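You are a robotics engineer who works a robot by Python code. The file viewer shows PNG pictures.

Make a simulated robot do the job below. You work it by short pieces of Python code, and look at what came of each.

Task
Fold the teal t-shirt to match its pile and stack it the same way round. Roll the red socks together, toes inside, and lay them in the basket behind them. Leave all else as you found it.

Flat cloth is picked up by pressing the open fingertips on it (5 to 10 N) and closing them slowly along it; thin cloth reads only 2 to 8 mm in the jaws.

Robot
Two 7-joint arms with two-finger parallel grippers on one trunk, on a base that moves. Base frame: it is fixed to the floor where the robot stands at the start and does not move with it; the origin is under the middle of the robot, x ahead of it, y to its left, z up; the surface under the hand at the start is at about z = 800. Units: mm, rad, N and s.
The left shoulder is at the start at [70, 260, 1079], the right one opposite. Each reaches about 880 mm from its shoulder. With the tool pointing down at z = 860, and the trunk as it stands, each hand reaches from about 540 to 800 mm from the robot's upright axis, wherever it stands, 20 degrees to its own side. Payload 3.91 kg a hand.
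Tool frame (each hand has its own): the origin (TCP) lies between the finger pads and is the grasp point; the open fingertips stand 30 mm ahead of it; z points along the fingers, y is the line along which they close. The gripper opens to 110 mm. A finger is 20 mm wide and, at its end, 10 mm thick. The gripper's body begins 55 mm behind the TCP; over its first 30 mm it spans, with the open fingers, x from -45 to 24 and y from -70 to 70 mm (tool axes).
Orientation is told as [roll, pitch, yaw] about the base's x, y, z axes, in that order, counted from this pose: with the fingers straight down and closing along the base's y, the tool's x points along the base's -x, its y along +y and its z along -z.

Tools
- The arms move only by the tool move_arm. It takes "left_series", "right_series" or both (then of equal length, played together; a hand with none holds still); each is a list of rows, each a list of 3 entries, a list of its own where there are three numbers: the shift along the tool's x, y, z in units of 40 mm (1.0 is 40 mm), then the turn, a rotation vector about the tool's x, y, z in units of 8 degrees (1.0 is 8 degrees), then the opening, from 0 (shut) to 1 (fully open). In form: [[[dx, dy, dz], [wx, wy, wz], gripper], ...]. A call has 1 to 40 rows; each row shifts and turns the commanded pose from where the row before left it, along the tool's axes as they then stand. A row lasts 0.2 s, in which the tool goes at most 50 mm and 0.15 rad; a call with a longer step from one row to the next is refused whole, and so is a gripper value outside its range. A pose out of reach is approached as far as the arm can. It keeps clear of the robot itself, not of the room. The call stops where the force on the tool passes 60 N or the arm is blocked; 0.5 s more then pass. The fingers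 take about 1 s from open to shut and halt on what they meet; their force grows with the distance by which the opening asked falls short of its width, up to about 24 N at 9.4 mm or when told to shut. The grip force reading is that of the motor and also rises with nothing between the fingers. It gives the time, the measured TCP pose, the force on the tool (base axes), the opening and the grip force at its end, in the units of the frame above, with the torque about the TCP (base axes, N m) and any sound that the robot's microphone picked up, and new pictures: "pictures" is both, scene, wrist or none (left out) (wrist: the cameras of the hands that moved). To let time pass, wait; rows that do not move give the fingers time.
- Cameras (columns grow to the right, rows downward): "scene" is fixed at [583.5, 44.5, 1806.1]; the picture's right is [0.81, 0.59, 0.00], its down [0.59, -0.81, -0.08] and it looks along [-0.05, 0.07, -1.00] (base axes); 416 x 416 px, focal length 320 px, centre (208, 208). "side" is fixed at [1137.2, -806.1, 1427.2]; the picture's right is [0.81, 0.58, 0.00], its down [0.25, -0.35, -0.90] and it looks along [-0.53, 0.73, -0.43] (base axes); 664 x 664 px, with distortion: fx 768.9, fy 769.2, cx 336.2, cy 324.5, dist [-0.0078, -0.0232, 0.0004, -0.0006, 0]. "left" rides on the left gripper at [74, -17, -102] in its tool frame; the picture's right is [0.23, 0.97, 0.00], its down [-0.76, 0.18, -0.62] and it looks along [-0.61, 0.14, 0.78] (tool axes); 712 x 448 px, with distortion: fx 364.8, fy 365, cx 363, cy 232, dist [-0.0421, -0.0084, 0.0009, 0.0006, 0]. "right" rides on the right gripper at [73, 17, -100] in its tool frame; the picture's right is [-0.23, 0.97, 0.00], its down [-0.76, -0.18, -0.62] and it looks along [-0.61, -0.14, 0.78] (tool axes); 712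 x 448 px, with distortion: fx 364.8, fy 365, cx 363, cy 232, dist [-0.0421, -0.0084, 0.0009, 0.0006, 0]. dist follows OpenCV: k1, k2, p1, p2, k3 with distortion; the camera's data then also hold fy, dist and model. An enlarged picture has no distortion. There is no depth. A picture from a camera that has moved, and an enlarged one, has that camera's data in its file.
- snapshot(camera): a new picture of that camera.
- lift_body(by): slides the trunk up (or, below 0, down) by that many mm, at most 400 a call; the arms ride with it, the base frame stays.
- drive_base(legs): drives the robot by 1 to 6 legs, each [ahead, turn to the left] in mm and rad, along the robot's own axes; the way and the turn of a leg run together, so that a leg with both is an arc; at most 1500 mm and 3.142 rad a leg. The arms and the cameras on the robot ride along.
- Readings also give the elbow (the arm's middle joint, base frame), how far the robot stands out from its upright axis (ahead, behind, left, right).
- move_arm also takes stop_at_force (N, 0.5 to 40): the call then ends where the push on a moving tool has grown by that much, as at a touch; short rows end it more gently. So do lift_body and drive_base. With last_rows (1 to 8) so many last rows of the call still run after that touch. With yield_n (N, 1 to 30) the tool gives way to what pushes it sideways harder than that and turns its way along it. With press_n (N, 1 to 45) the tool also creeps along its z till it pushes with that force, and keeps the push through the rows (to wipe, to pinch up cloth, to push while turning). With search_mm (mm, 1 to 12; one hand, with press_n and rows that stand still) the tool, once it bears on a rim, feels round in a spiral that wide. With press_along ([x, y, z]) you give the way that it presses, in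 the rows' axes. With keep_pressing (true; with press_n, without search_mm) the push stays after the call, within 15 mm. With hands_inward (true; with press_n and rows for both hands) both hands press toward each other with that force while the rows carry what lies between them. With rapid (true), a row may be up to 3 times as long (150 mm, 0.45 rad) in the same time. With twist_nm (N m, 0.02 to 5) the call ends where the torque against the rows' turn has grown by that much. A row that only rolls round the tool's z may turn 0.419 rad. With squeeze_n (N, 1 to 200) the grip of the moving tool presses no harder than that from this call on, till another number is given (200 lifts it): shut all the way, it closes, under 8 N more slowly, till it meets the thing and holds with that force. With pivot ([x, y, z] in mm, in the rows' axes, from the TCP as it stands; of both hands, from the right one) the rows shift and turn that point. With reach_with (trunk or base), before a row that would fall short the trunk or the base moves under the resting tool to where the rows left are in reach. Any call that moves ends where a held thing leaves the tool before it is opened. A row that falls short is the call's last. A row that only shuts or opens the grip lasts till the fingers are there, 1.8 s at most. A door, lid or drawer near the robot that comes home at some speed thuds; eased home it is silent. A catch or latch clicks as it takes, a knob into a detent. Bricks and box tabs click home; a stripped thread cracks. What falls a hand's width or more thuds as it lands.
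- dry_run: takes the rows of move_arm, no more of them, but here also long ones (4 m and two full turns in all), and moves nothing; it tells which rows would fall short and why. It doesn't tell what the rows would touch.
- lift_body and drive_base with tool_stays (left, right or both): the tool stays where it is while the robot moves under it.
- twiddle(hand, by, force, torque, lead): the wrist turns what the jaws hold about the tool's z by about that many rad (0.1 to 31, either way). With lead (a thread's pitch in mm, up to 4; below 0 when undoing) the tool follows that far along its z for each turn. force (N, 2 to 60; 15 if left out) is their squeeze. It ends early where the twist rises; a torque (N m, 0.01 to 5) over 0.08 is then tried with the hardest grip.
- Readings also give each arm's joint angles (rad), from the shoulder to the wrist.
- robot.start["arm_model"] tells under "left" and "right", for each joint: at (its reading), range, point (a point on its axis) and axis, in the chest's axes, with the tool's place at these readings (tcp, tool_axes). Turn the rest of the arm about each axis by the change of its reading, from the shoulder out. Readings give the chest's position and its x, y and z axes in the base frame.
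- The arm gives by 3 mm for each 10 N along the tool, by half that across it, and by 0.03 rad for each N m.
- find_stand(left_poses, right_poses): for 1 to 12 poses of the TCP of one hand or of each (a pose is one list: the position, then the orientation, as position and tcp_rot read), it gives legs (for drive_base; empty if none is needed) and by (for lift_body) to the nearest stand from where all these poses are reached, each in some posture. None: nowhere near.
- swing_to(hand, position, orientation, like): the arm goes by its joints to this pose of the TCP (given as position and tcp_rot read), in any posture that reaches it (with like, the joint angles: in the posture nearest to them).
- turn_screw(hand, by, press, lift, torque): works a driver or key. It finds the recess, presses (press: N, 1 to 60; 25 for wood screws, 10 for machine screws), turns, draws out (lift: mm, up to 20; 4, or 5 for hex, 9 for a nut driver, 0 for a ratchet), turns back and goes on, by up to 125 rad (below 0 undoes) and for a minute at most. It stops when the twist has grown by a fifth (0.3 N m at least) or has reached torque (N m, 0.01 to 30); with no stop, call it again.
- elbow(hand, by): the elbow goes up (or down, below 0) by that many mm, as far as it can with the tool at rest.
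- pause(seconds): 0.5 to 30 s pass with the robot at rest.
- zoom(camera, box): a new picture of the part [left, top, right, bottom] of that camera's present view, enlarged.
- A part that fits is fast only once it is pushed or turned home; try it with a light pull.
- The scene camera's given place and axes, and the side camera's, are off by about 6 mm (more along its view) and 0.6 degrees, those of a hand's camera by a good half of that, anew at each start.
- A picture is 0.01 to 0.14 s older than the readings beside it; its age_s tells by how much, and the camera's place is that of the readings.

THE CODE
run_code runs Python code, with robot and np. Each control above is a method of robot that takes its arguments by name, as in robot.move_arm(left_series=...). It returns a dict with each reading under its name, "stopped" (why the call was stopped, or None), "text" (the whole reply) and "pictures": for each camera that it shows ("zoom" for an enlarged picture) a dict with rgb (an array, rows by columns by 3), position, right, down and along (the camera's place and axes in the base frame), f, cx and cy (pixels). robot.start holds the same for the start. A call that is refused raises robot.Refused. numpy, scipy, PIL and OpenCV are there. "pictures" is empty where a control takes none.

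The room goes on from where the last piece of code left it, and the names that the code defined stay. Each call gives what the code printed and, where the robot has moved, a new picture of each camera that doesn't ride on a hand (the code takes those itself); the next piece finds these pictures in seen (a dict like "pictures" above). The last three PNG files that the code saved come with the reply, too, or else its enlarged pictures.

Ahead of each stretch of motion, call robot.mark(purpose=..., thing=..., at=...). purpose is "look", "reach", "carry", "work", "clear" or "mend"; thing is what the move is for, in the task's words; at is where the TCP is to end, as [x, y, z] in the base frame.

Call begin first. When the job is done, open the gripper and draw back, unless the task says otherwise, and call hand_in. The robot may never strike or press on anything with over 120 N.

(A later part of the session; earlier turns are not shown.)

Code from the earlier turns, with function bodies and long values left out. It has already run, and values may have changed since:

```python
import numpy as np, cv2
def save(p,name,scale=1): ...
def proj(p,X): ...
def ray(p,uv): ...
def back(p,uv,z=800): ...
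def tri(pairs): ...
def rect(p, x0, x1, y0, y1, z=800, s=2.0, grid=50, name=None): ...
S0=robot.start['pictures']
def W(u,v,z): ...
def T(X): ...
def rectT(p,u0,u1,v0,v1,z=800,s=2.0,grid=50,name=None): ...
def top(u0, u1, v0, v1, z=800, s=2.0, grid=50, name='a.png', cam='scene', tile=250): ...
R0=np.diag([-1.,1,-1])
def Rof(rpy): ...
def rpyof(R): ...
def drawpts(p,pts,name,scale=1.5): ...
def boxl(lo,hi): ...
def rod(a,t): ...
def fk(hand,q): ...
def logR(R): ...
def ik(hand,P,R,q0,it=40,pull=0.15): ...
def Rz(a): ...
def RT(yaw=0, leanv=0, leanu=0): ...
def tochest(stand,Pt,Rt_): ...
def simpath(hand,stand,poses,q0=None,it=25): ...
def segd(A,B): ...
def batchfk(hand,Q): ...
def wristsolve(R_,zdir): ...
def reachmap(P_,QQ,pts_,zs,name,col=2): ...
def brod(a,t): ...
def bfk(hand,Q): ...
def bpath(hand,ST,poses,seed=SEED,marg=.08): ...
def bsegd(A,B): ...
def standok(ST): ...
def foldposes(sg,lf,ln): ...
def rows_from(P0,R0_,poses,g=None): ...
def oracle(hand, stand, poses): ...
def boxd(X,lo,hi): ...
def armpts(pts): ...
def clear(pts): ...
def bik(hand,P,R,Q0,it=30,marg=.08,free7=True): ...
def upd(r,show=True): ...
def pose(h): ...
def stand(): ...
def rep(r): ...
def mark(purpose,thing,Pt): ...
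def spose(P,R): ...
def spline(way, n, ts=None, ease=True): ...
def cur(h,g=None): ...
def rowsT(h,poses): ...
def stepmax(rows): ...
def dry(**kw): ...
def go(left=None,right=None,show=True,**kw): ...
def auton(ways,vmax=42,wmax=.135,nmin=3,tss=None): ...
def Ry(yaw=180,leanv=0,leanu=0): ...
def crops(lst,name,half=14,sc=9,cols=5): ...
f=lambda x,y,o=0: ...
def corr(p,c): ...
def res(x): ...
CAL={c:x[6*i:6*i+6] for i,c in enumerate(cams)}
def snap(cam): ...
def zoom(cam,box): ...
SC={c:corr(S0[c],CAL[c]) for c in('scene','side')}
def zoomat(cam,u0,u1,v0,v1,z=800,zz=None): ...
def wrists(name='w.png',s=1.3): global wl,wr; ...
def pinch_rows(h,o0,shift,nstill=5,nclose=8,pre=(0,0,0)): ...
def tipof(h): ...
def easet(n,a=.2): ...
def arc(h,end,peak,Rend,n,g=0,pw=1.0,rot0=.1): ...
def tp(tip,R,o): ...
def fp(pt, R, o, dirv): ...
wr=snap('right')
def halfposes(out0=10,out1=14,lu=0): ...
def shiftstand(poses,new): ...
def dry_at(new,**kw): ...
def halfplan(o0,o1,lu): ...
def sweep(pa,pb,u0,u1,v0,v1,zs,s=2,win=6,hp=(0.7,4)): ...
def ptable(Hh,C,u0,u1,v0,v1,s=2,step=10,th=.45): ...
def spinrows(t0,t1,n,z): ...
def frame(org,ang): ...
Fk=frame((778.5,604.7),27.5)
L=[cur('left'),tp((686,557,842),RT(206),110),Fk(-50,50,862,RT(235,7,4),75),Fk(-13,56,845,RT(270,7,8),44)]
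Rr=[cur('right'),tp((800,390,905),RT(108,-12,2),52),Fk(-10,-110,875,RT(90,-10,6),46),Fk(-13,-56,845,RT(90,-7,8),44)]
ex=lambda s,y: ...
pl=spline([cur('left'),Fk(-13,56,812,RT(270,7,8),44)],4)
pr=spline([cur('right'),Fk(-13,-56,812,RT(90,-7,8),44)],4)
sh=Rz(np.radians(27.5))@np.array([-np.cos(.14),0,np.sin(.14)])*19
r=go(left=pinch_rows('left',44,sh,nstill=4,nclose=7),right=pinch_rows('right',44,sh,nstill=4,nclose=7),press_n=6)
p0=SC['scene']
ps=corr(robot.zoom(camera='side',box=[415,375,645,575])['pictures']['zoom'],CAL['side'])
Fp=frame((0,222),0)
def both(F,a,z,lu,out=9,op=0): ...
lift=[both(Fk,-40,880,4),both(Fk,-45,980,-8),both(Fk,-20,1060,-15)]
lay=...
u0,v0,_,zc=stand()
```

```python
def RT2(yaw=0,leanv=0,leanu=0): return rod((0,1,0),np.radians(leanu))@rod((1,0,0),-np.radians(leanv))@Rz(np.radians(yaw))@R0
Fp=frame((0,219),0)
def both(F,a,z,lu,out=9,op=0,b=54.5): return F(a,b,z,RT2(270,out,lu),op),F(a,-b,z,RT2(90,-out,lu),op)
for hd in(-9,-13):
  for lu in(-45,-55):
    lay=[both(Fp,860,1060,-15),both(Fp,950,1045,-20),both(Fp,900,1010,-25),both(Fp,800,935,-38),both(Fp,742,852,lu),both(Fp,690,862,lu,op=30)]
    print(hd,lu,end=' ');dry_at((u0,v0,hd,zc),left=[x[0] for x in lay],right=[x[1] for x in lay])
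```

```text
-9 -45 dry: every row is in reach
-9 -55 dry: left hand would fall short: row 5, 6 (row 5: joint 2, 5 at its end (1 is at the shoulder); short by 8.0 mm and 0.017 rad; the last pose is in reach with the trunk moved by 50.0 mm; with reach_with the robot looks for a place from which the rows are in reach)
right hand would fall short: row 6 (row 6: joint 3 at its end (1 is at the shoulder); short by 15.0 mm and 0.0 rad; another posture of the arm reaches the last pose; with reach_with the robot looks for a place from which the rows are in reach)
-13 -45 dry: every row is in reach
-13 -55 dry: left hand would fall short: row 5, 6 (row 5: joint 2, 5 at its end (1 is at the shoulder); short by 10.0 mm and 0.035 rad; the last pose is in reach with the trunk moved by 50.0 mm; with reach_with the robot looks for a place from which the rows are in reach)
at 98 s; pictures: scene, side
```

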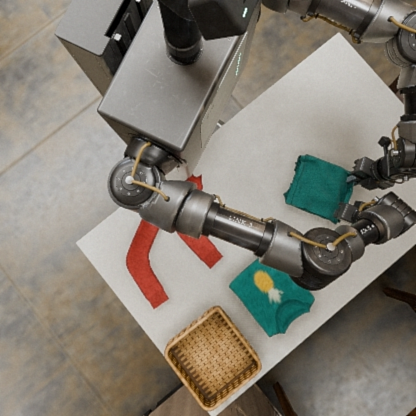

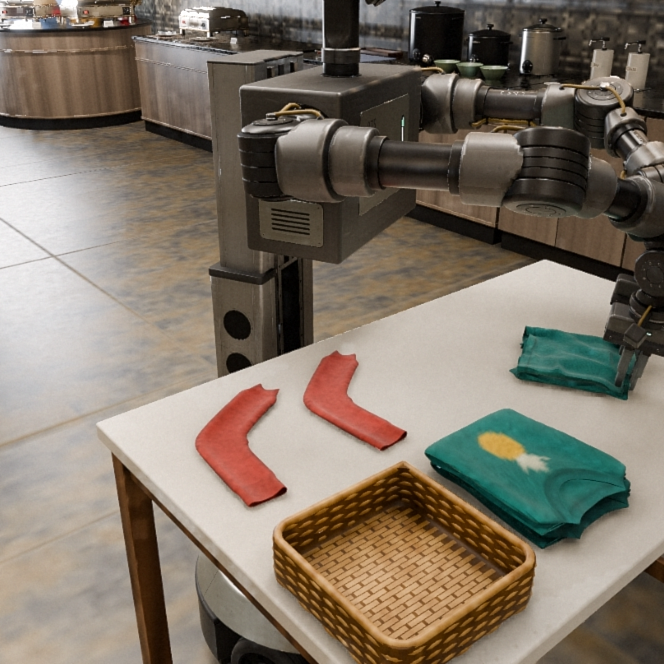

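```python
lift=[both(Fk,-42,870,4,8),both(Fk,-50,970,-4),both(Fk,-35,1062,-10)]
pl=spline([cur('left')]+[x[0] for x in lift],16);pr=spline([cur('right')]+[x[1] for x in lift],16)
r=dry(left=pl,right=pr)
if 'every row' in r['text']:
    mark('carry','teal t-shirt',pl[-1][0]);go(left=pl,right=pr);wrists()
    save(zoom('side',[480,170,664,420]),'b.png',1.4)
```

```text
dry: every row is in reach
t 102.1 stopped None stand [ 223.5  350.1   24.4 1163.5]
  left [ 715.7  639.3 1088.1] z [ 0.22 -0.05 -0.97] x [-0.43  0.89 -0.15] open 7.6 grip 23.2 F [-0.  -0.4 -0.8] q [ 2.12  0.21 -1.83  1.59 -1.23  0.37  1.48]
  right [ 773.2  533.4 1088.4] z [ 0.07  0.21 -0.97] x [ 0.48 -0.86 -0.15] open 7.6 grip 18.2 F [-0.2  0.9 -0.5] q [ 2.09  0.2  -1.81  1.52 -1.25  0.4   1.31]
  * left joints allow a turn about the tool's z of [4.712, -1.571]
  * right joints allow a turn about the tool's z of [1.745, -4.712]
at 103 s; pictures: scene, side, w.png, b.png
```

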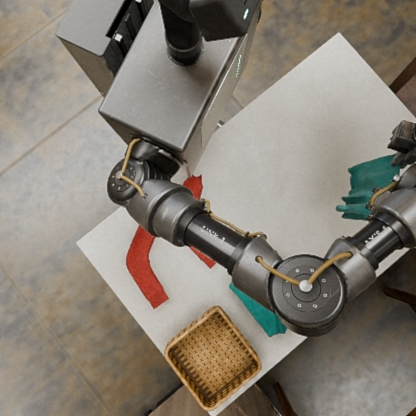

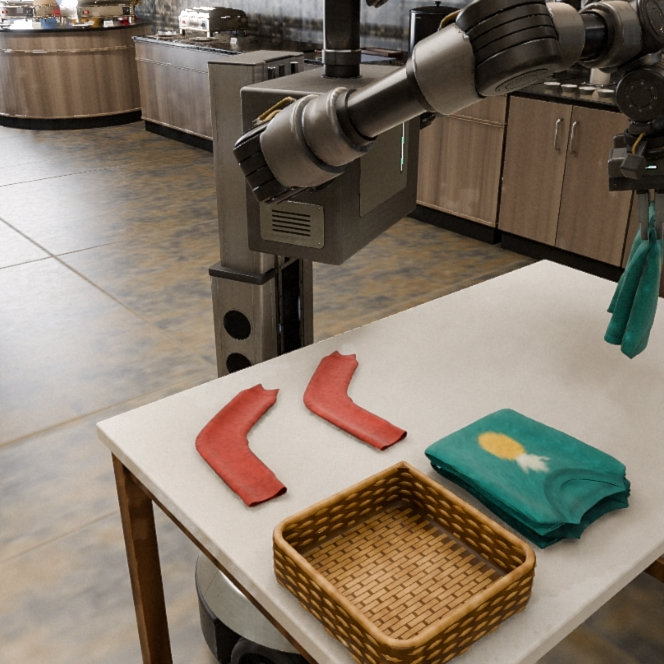

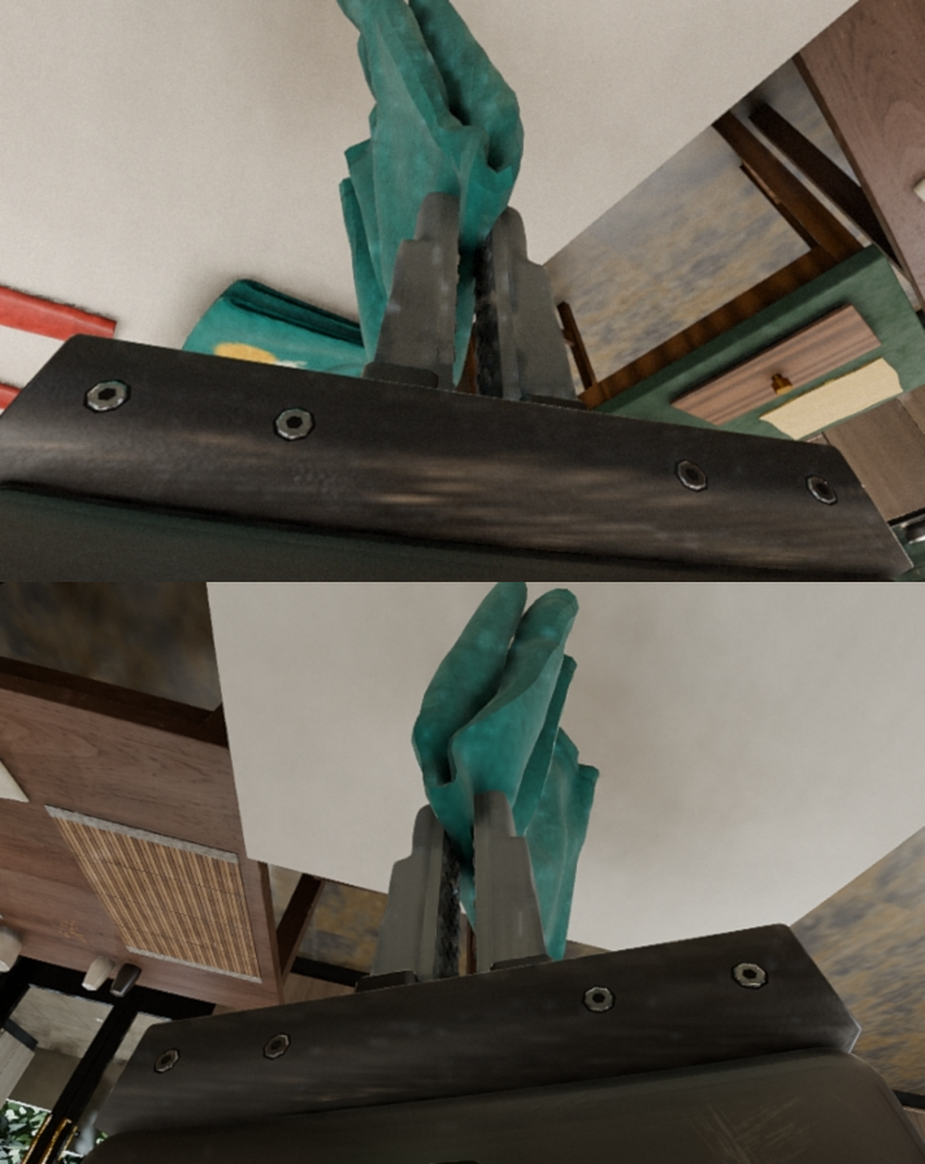

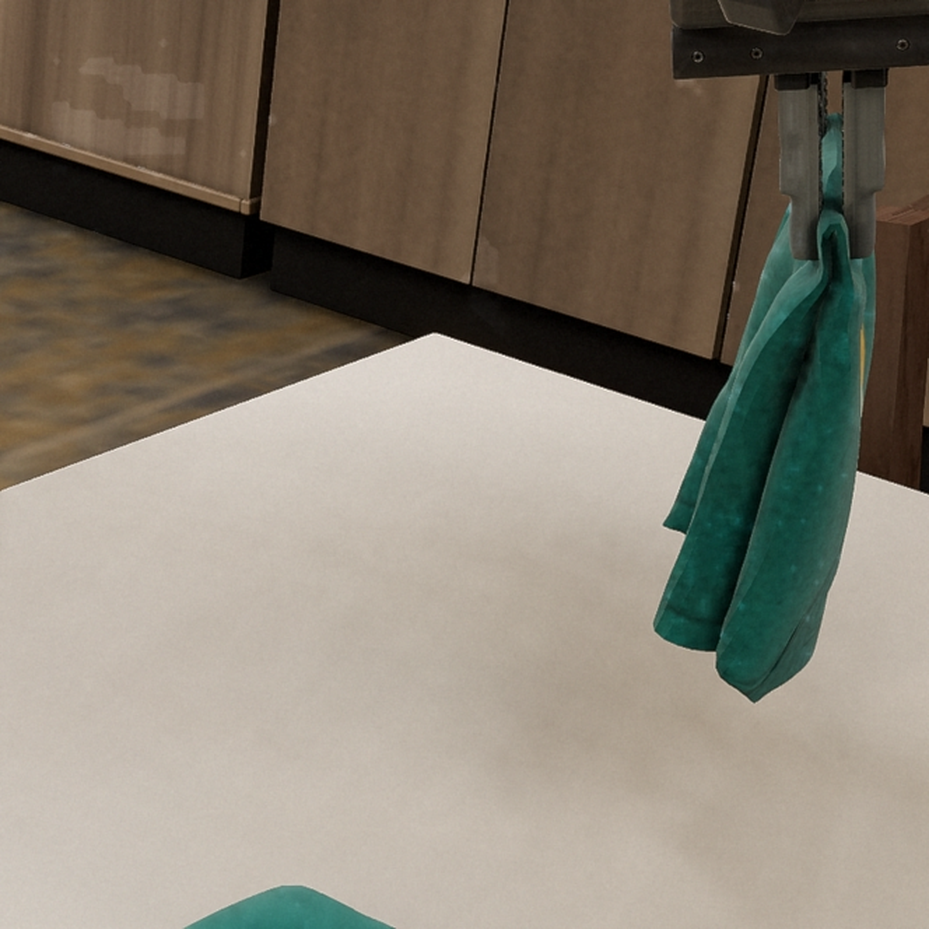

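```python
mark('carry','teal t-shirt',(810,270,1088))
upd(robot.drive_base(legs=[[0,float(np.radians(-11.5-stand()[2]))]]))
wrists();pz=zoom('side',[420,200,664,560]);save(pz,'b.png',1.4)
print(tipof('left'),tipof('right'))
```

```text
t 105.3 stopped None stand [ 227.1  350.6  -12.4 1163.6]
  left [ 792.2  291.5 1087.6] z [ 0.15 -0.18 -0.97] x [ 0.18  0.97 -0.15] open 7.3 grip 22.5 F [-0.3  0.1 -0.6] q [ 2.12  0.21 -1.83  1.59 -1.23  0.37  1.48]
  right [ 774.6  172.7 1088.9] z [ 0.19  0.13 -0.97] x [-0.13 -0.98 -0.15] open 7.3 grip 17.7 F [ 0.3  1.  -0.5] q [ 2.09  0.2  -1.81  1.52 -1.25  0.4   1.31]
[ 796.66690465  286.18012903 1058.41611434] [ 780.18648243  176.60941708 1059.67695576]
at 106 s; pictures: scene, side, w.png, b.png
```

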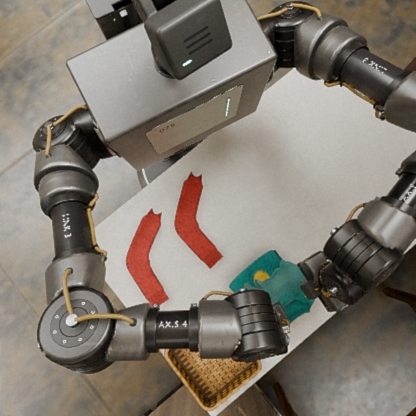

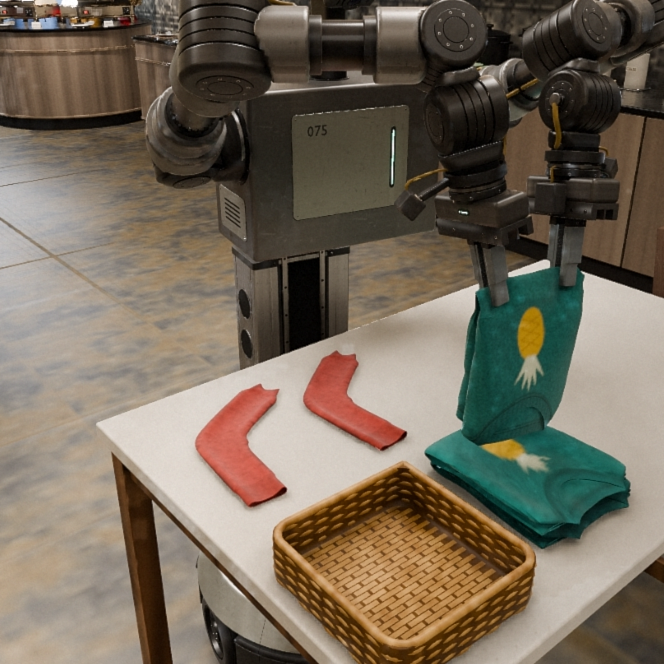

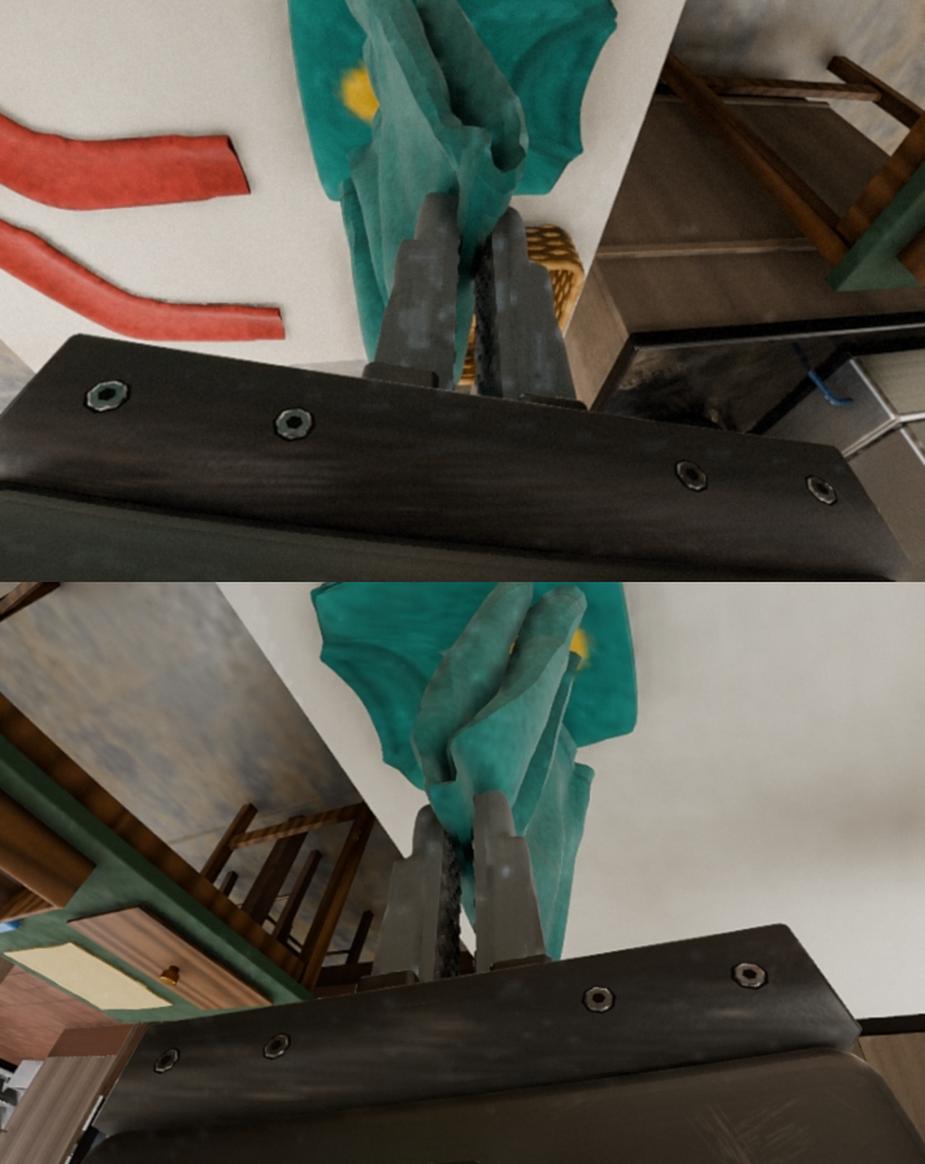

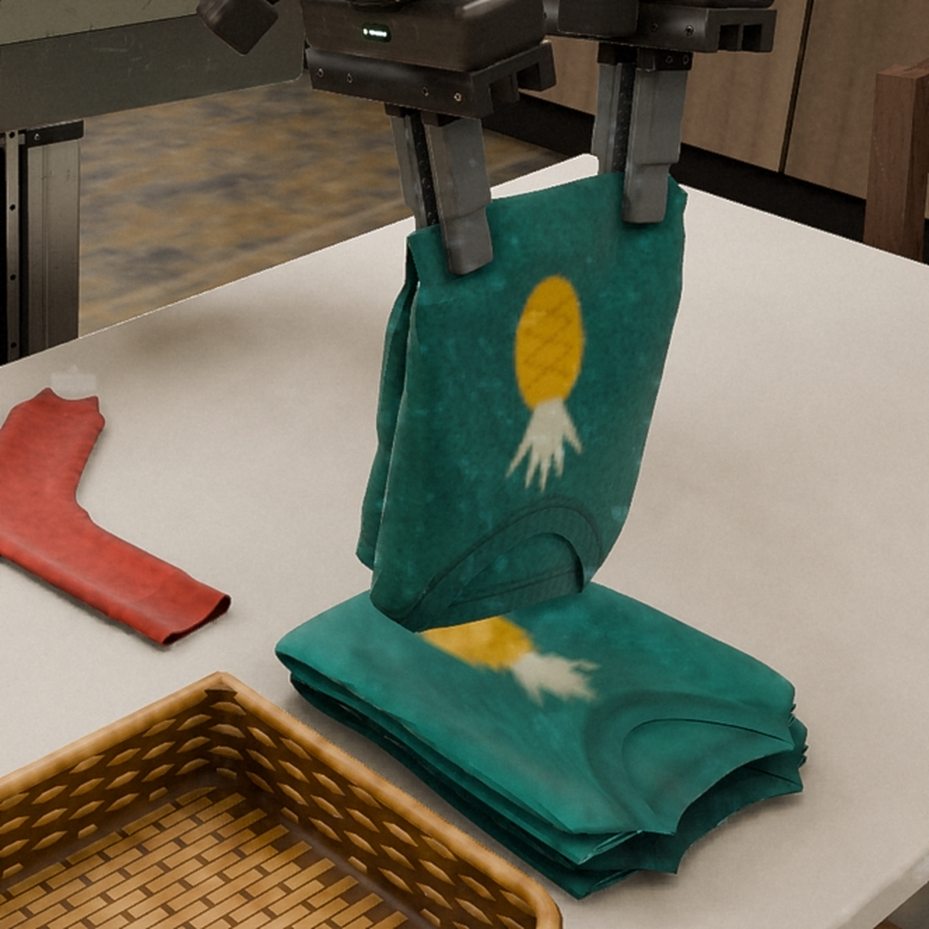

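```python
tl,tr=tipof('left'),tipof('right');mid=(tl+tr)/2;bb=(tl-tr);bb[2]=0;bb/=np.linalg.norm(bb);aa=np.array([bb[1],-bb[0],0])
def onplane(p,uv,b):
    o=T(p['position']);d=T(ray(p,uv));t=(b-(o-mid)@bb)/(d@bb);X=o+t*d-mid;return np.round([X@aa,X@bb,X[2]])
for nm,uv,b in(('top R',(408,237),-88),('top L',(686,193),88),('hem R',(358,553),-84),('shoulder R',(371,598),-86),('tip R',(418,632),-52),('tip L',(583,590),52),('pine top',(560,277),0),('leaf',(543,490),0),('neck',(555,533),0)):
    print(nm,onplane(pz,np.array(uv)/1.4,b))
print('hem R tri',np.round(T(tri([(pz,np.array([358,553])/1.4),(wr,f(582,594,1))])[0])-mid),tri([(pz,np.array([358,553])/1.4),(wr,f(582,594,1))])[1])
print('hem L by right cam / left cam',onplane(wr,f(593,767,1),84),onplane(wl,f(340,182),-84))
# table far edge
for uv in((664,562),(620,604),(565,660)): print(np.round(T(back(SC['side'],uv,800))))
for ln in(-22,-30):
    lay=[both(Fp,900,1060,-15),both(Fp,990,1040,ln),both(Fp,985,1012,ln),both(Fp,900,1010,-30),both(Fp,800,960,-40),both(Fp,738,852,-48),both(Fp,690,862,-48,op=30)]
    dry(left=[x[0] for x in lay],right=[x[1] for x in lay])
```

```text
top R [ -1. -88.  20.]
top L [ 5. 88.  6.]
hem R [ -22.  -84. -159.]
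shoulder R [  -7.  -86. -177.]
tip R [  -7.  -52. -210.]
tip L [   6.   52. -213.]
pine top [ 11.   0. -16.]
leaf [  17.    0. -130.]
neck [  28.    0. -149.]
hem R tri [ -53.  -56. -178.] [0.4364487734397761, 0.4364487734397567]
hem L by right cam / left cam [ -44.   84. -219.] [ -44.  -84. -217.]
[1021.  219.  800.]
[1023.  123.  800.]
[1028.   15.  800.]
dry: left hand would fall short: row 7 (row 7: joint 2, 5 at its end (1 is at the shoulder); short by 21.0 mm and 0.0 rad; the last pose is in reach with the trunk moved by 100.0 mm; with reach_with the robot looks for a place from which the rows are in reach)
dry: left hand would fall short: row 7 (row 7: joint 2, 5 at its end (1 is at the shoulder); short by 21.0 mm and 0.0 rad; the last pose is in reach with the trunk moved by 100.0 mm; with reach_with the robot looks for a place from which the rows are in reach)
at 106 s; pictures: scene, side
```

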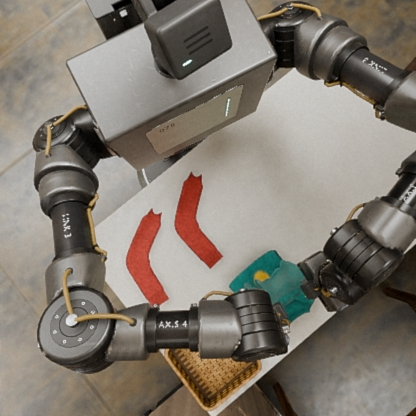

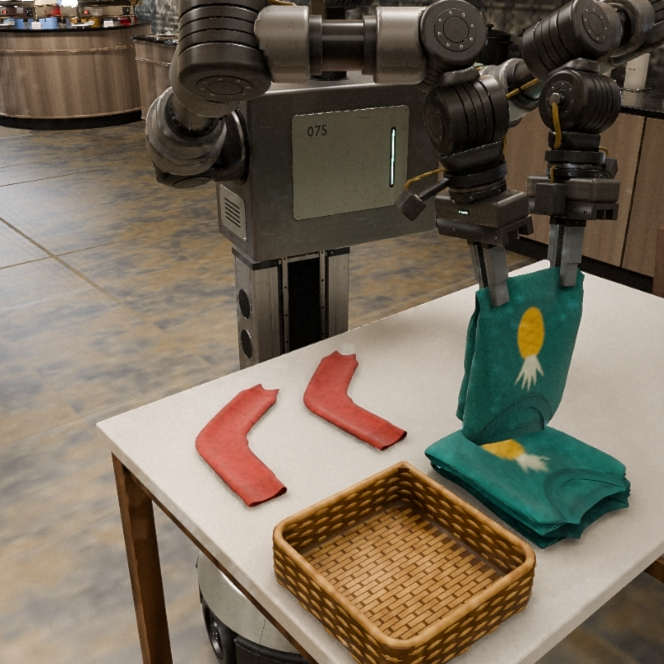

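```python
way=[both(Fp,900,1058,-16),both(Fp,972,1040,-22),both(Fp,976,1022,-24),both(Fp,945,1010,-27),both(Fp,905,998,-30)]
ts=[0,1.1,2.1,2.6,3.2,3.9]
pl=spline([cur('left')]+[x[0] for x in way],22,ts);pr=spline([cur('right')]+[x[1] for x in way],22,ts)
print(stepmax(rowsT('left',pl)));r=dry(left=pl,right=pr)
if 'every row' in r['text']:
    mark('carry','teal t-shirt',pl[-1][0]);go(left=pl,right=pr);wrists()
    pz=zoom('side',[440,300,664,580]);save(pz,'b.png',1.5)
```

```text
(np.float64(19.9), np.float64(0.037))
dry: every row is in reach
t 110.4 stopped None stand [ 227.1  350.6  -12.2 1163.6]
  left [ 890.   277.6 1024. ] z [ 0.49 -0.16 -0.86] x [ 0.08  0.99 -0.14] open 7.3 grip 22.4 F [-1.   0.9 -1. ] q [ 1.98  0.14 -1.97  1.48 -1.1  -0.08  1.53]
  right [ 889.9  159.3 1023.6] z [ 0.49  0.15 -0.86] x [ 0.08 -0.99 -0.13] open 7.3 grip 16.8 F [ 0.3  0.2 -0.5] q [ 1.91  0.18 -1.91  1.34 -0.95  0.05  0.98]
  * left joints allow a turn about the tool's z of [4.712, -1.571]
  * right joints allow a turn about the tool's z of [2.269, -4.363]
at 111 s; pictures: scene, side, w.png, b.png
```

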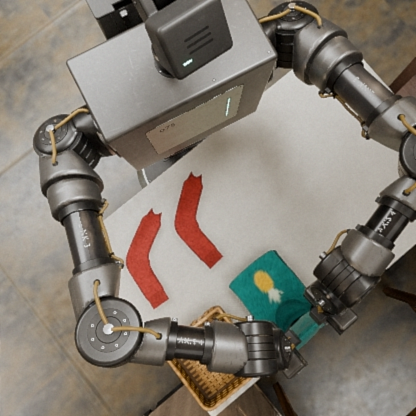

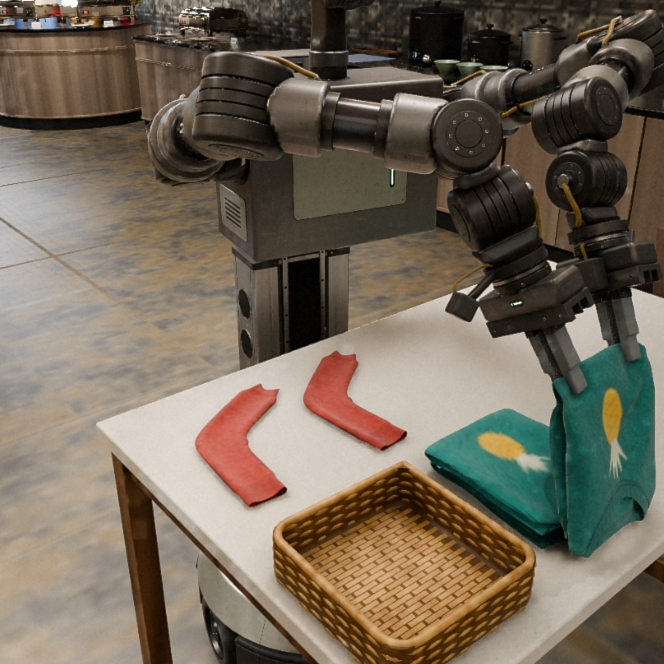

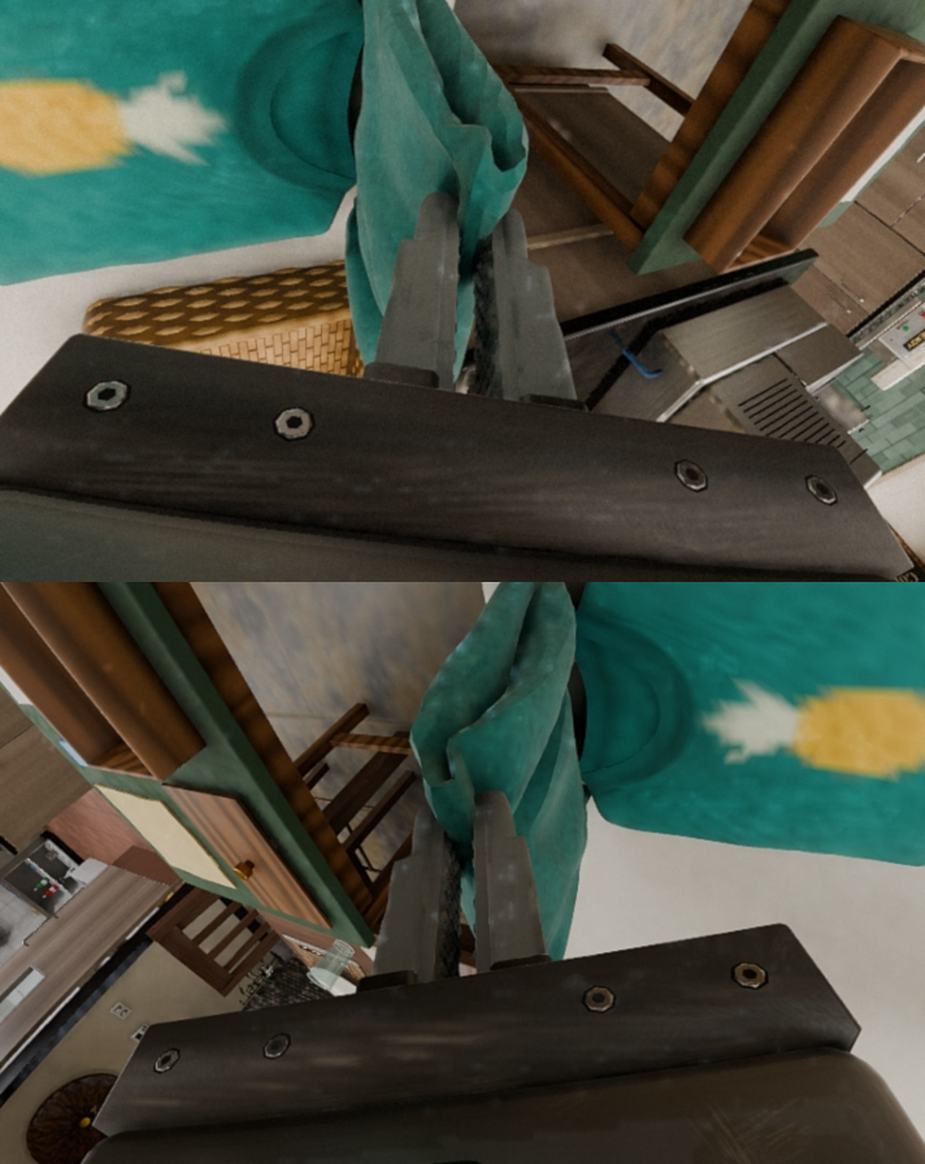

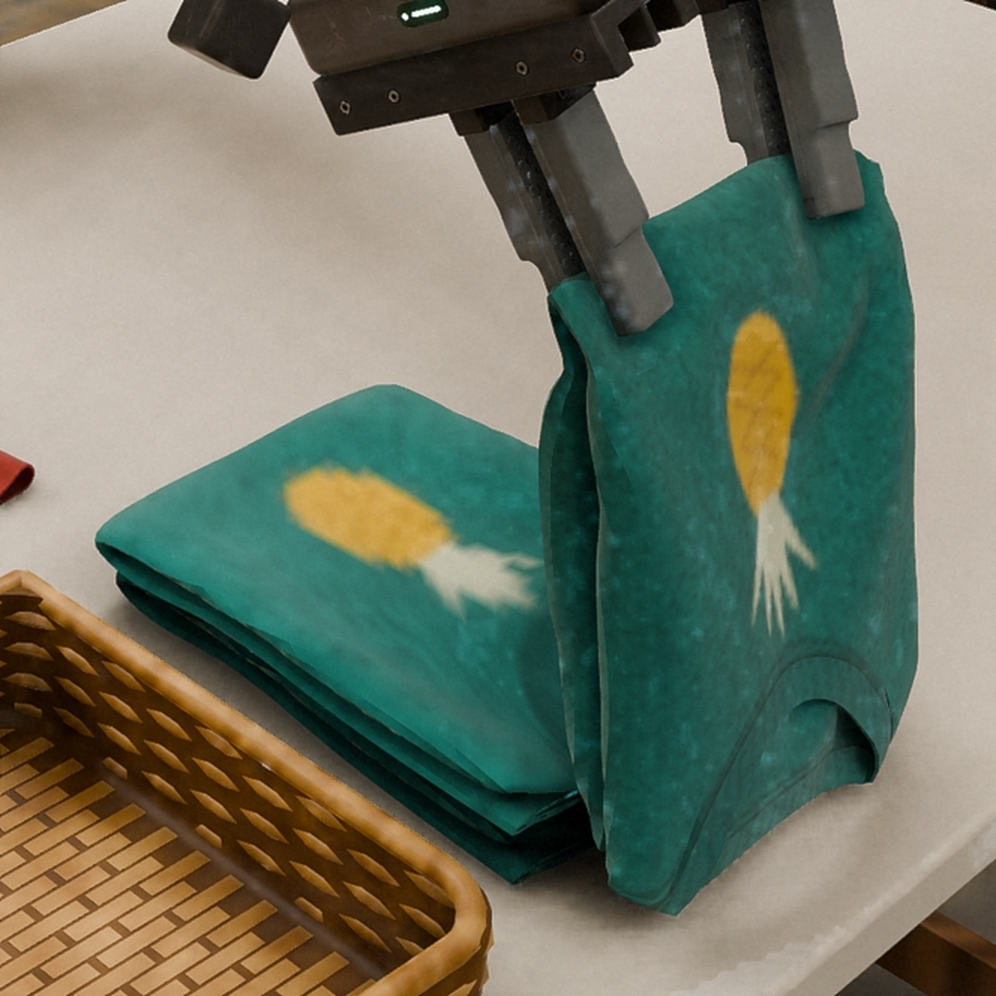

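```python
way=[both(Fp,850,987,-35),both(Fp,800,952,-40),both(Fp,762,905,-44),both(Fp,742,872,-46)]
pl=spline([cur('left')]+[x[0] for x in way],16);pr=spline([cur('right')]+[x[1] for x in way],16)
print(stepmax(rowsT('left',pl)));r=dry(left=pl,right=pr)
if 'every row' in r['text']:
    mark('carry','teal t-shirt',pl[-1][0]);go(left=pl,right=pr);wrists()
    pz=zoom('side',[410,340,664,580]);save(pz,'b.png',1.5)
    top(660,990,80,360,z=845,s=3,grid=20,name='a.png',tile=340)
```

```text
(np.float64(17.5), np.float64(0.027))
dry: every row is in reach
t 114.2 stopped None stand [ 227.1  350.6  -12.2 1163.2]
  left [721.1 278.3 891.2] z [ 0.71 -0.16 -0.69] x [ 0.11  0.99 -0.11] open 7.3 grip 22.1 F [-0.7  2.1 -1.5] q [ 1.88 -0.26 -2.24  2.09 -1.37 -0.68  2.59]
  right [721.1 160.2 892. ] z [ 0.71  0.16 -0.69] x [ 0.11 -0.99 -0.11] open 7.3 grip 17.4 F [ 0.5  0.3 -0.1] q [ 1.68  0.38 -2.02  2.17 -0.85 -0.92  1.29]
  * left joints allow a turn about the tool's z of [2.967, -0.349]
  * right joints allow a turn about the tool's z of [1.745, -4.363]
at 115 s; pictures: scene, side, w.png, b.png, a.png
```

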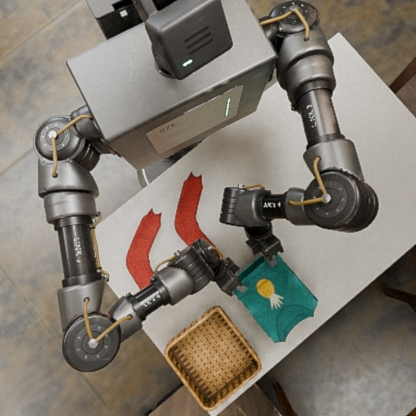

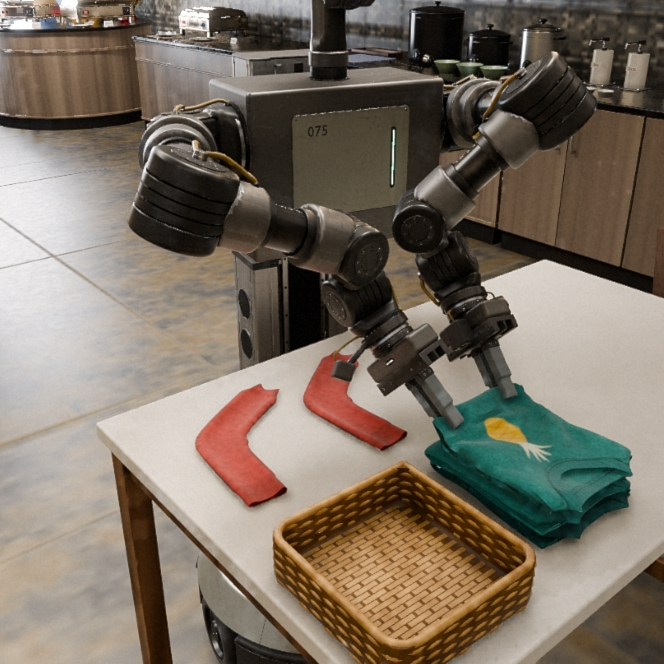

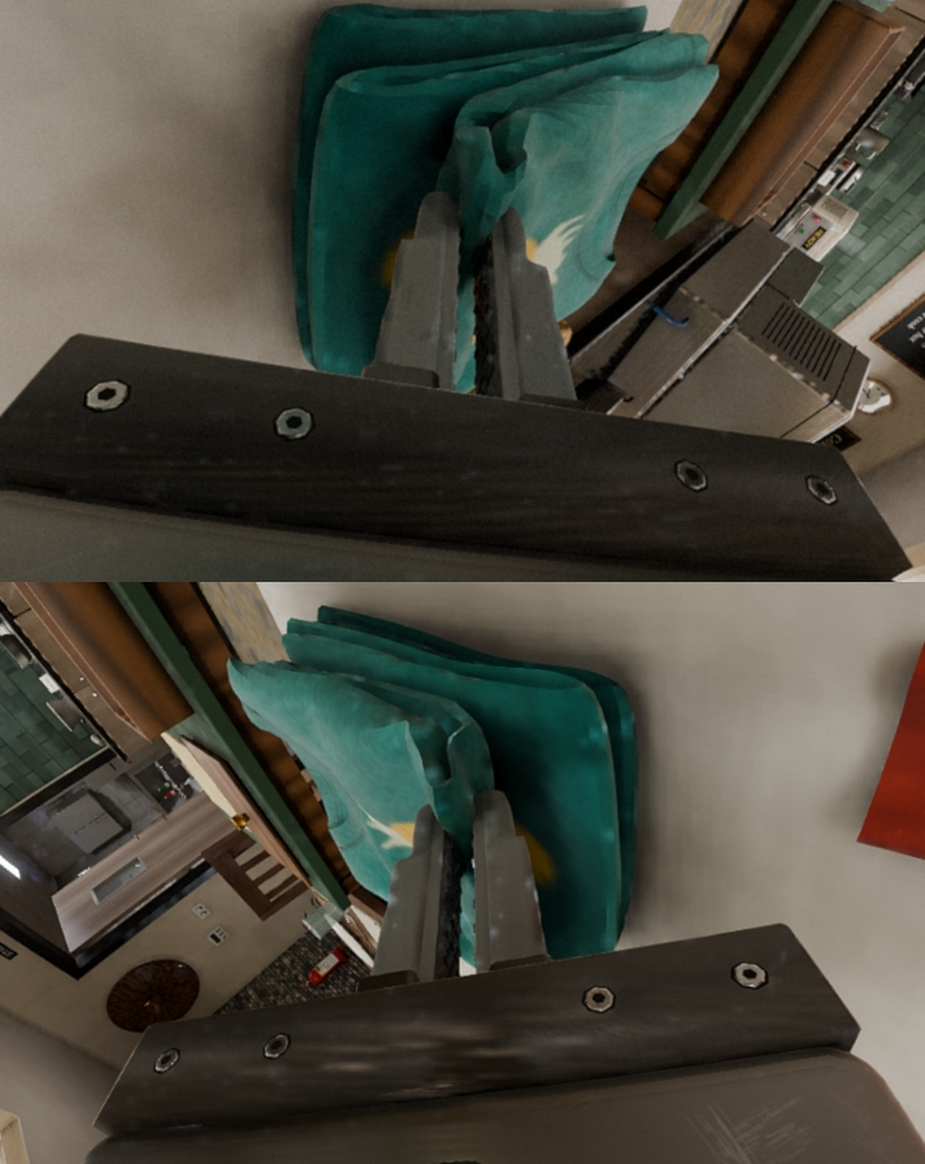

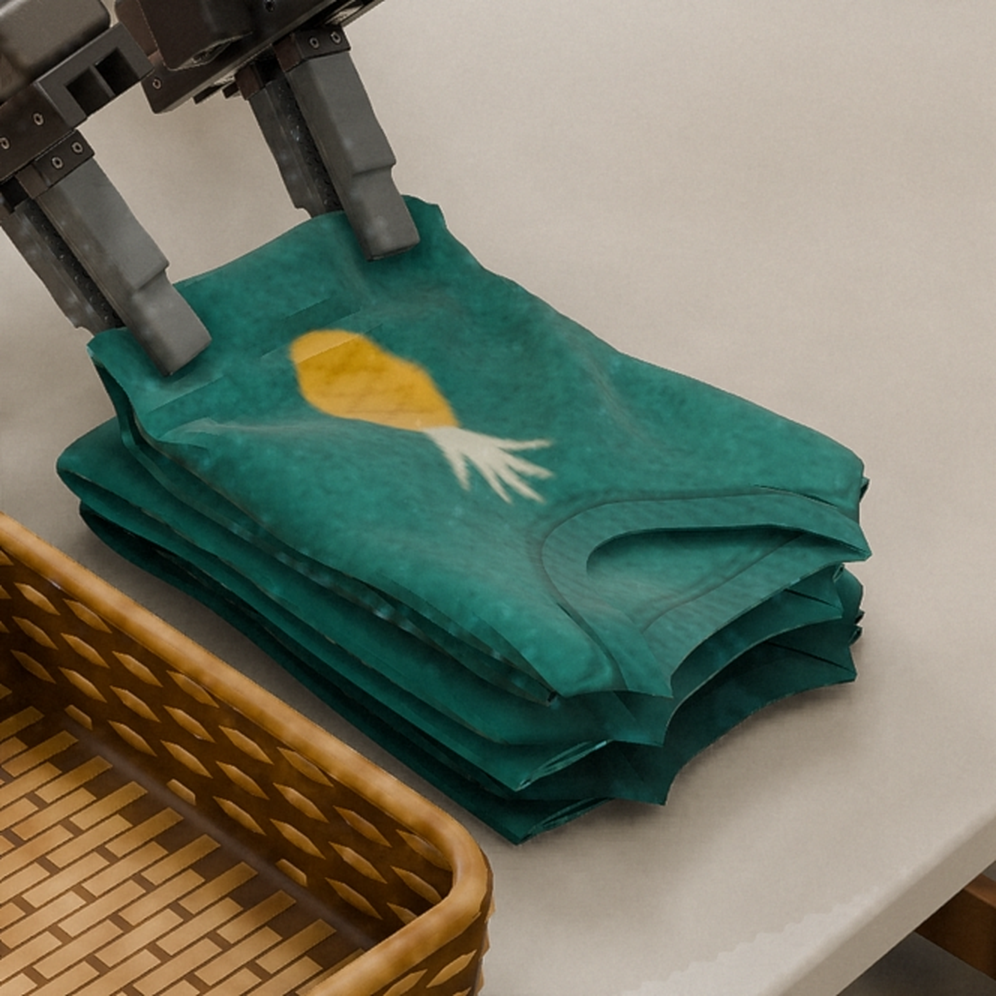

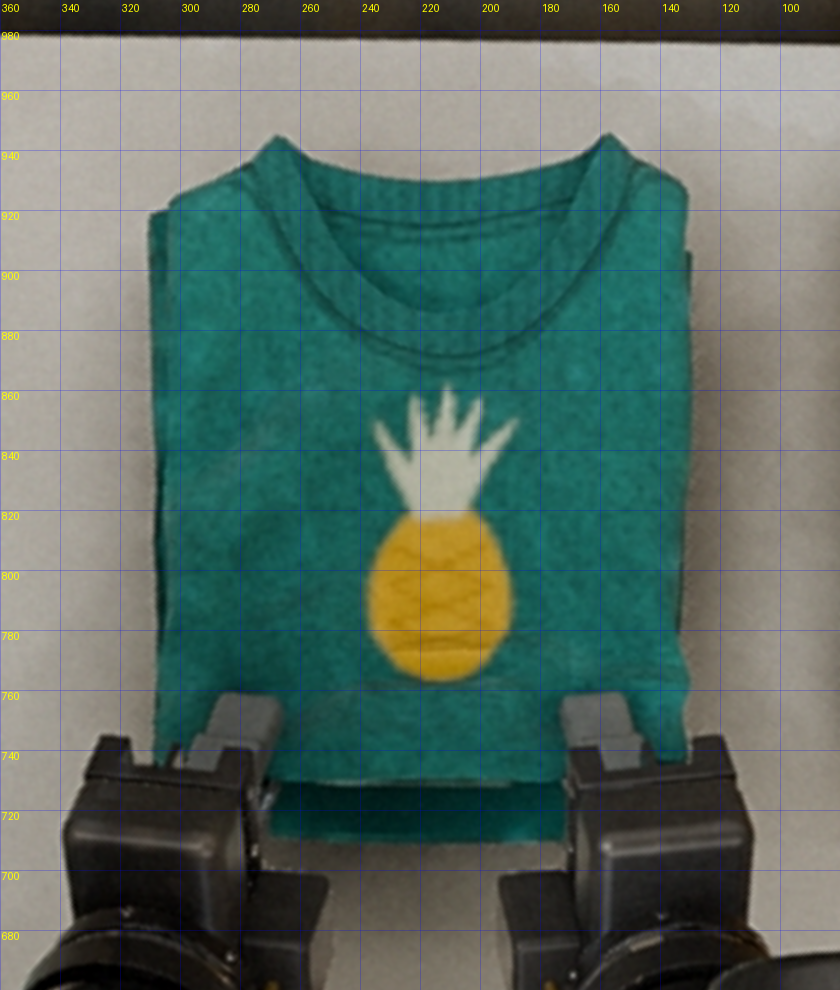

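```python
way=[both(Fp,729,859,-46),both(Fp,721,848,-46)]
pl=spline([cur('left')]+[x[0] for x in way],6);pr=spline([cur('right')]+[x[1] for x in way],6)
r=dry(left=pl,right=pr)
if 'every row' in r['text']:
    mark('carry','teal t-shirt',pl[-1][0]);go(left=pl,right=pr);wrists()
    pz=zoom('side',[410,340,664,580]);save(pz,'b.png',1.5)
    top(660,990,80,360,z=845,s=3,grid=20,name='a.png',tile=340)
```

```text
dry: every row is in reach
t 116.3 stopped None stand [ 227.1  350.6  -12.2 1162.7]
  left [701.3 277.6 871. ] z [ 0.72 -0.15 -0.67] x [ 0.11  0.99 -0.11] open 7.9 grip 23.7 F [1.1 2.3 5.1] q [ 1.83 -0.35 -2.29  2.1  -1.44 -0.7   2.74]
  right [699.9 159.9 870.2] z [ 0.72  0.15 -0.68] x [ 0.11 -0.99 -0.11] open 7.9 grip 19.2 F [ 2.9 -0.3  4.5] q [ 1.63  0.37 -2.07  2.22 -0.84 -1.02  1.31]
  * left joints allow a turn about the tool's z of [5.76, -0.175]
  * right joints allow a turn about the tool's z of [1.745, -4.363]
at 117 s; pictures: scene, side, w.png, b.png, a.png
```

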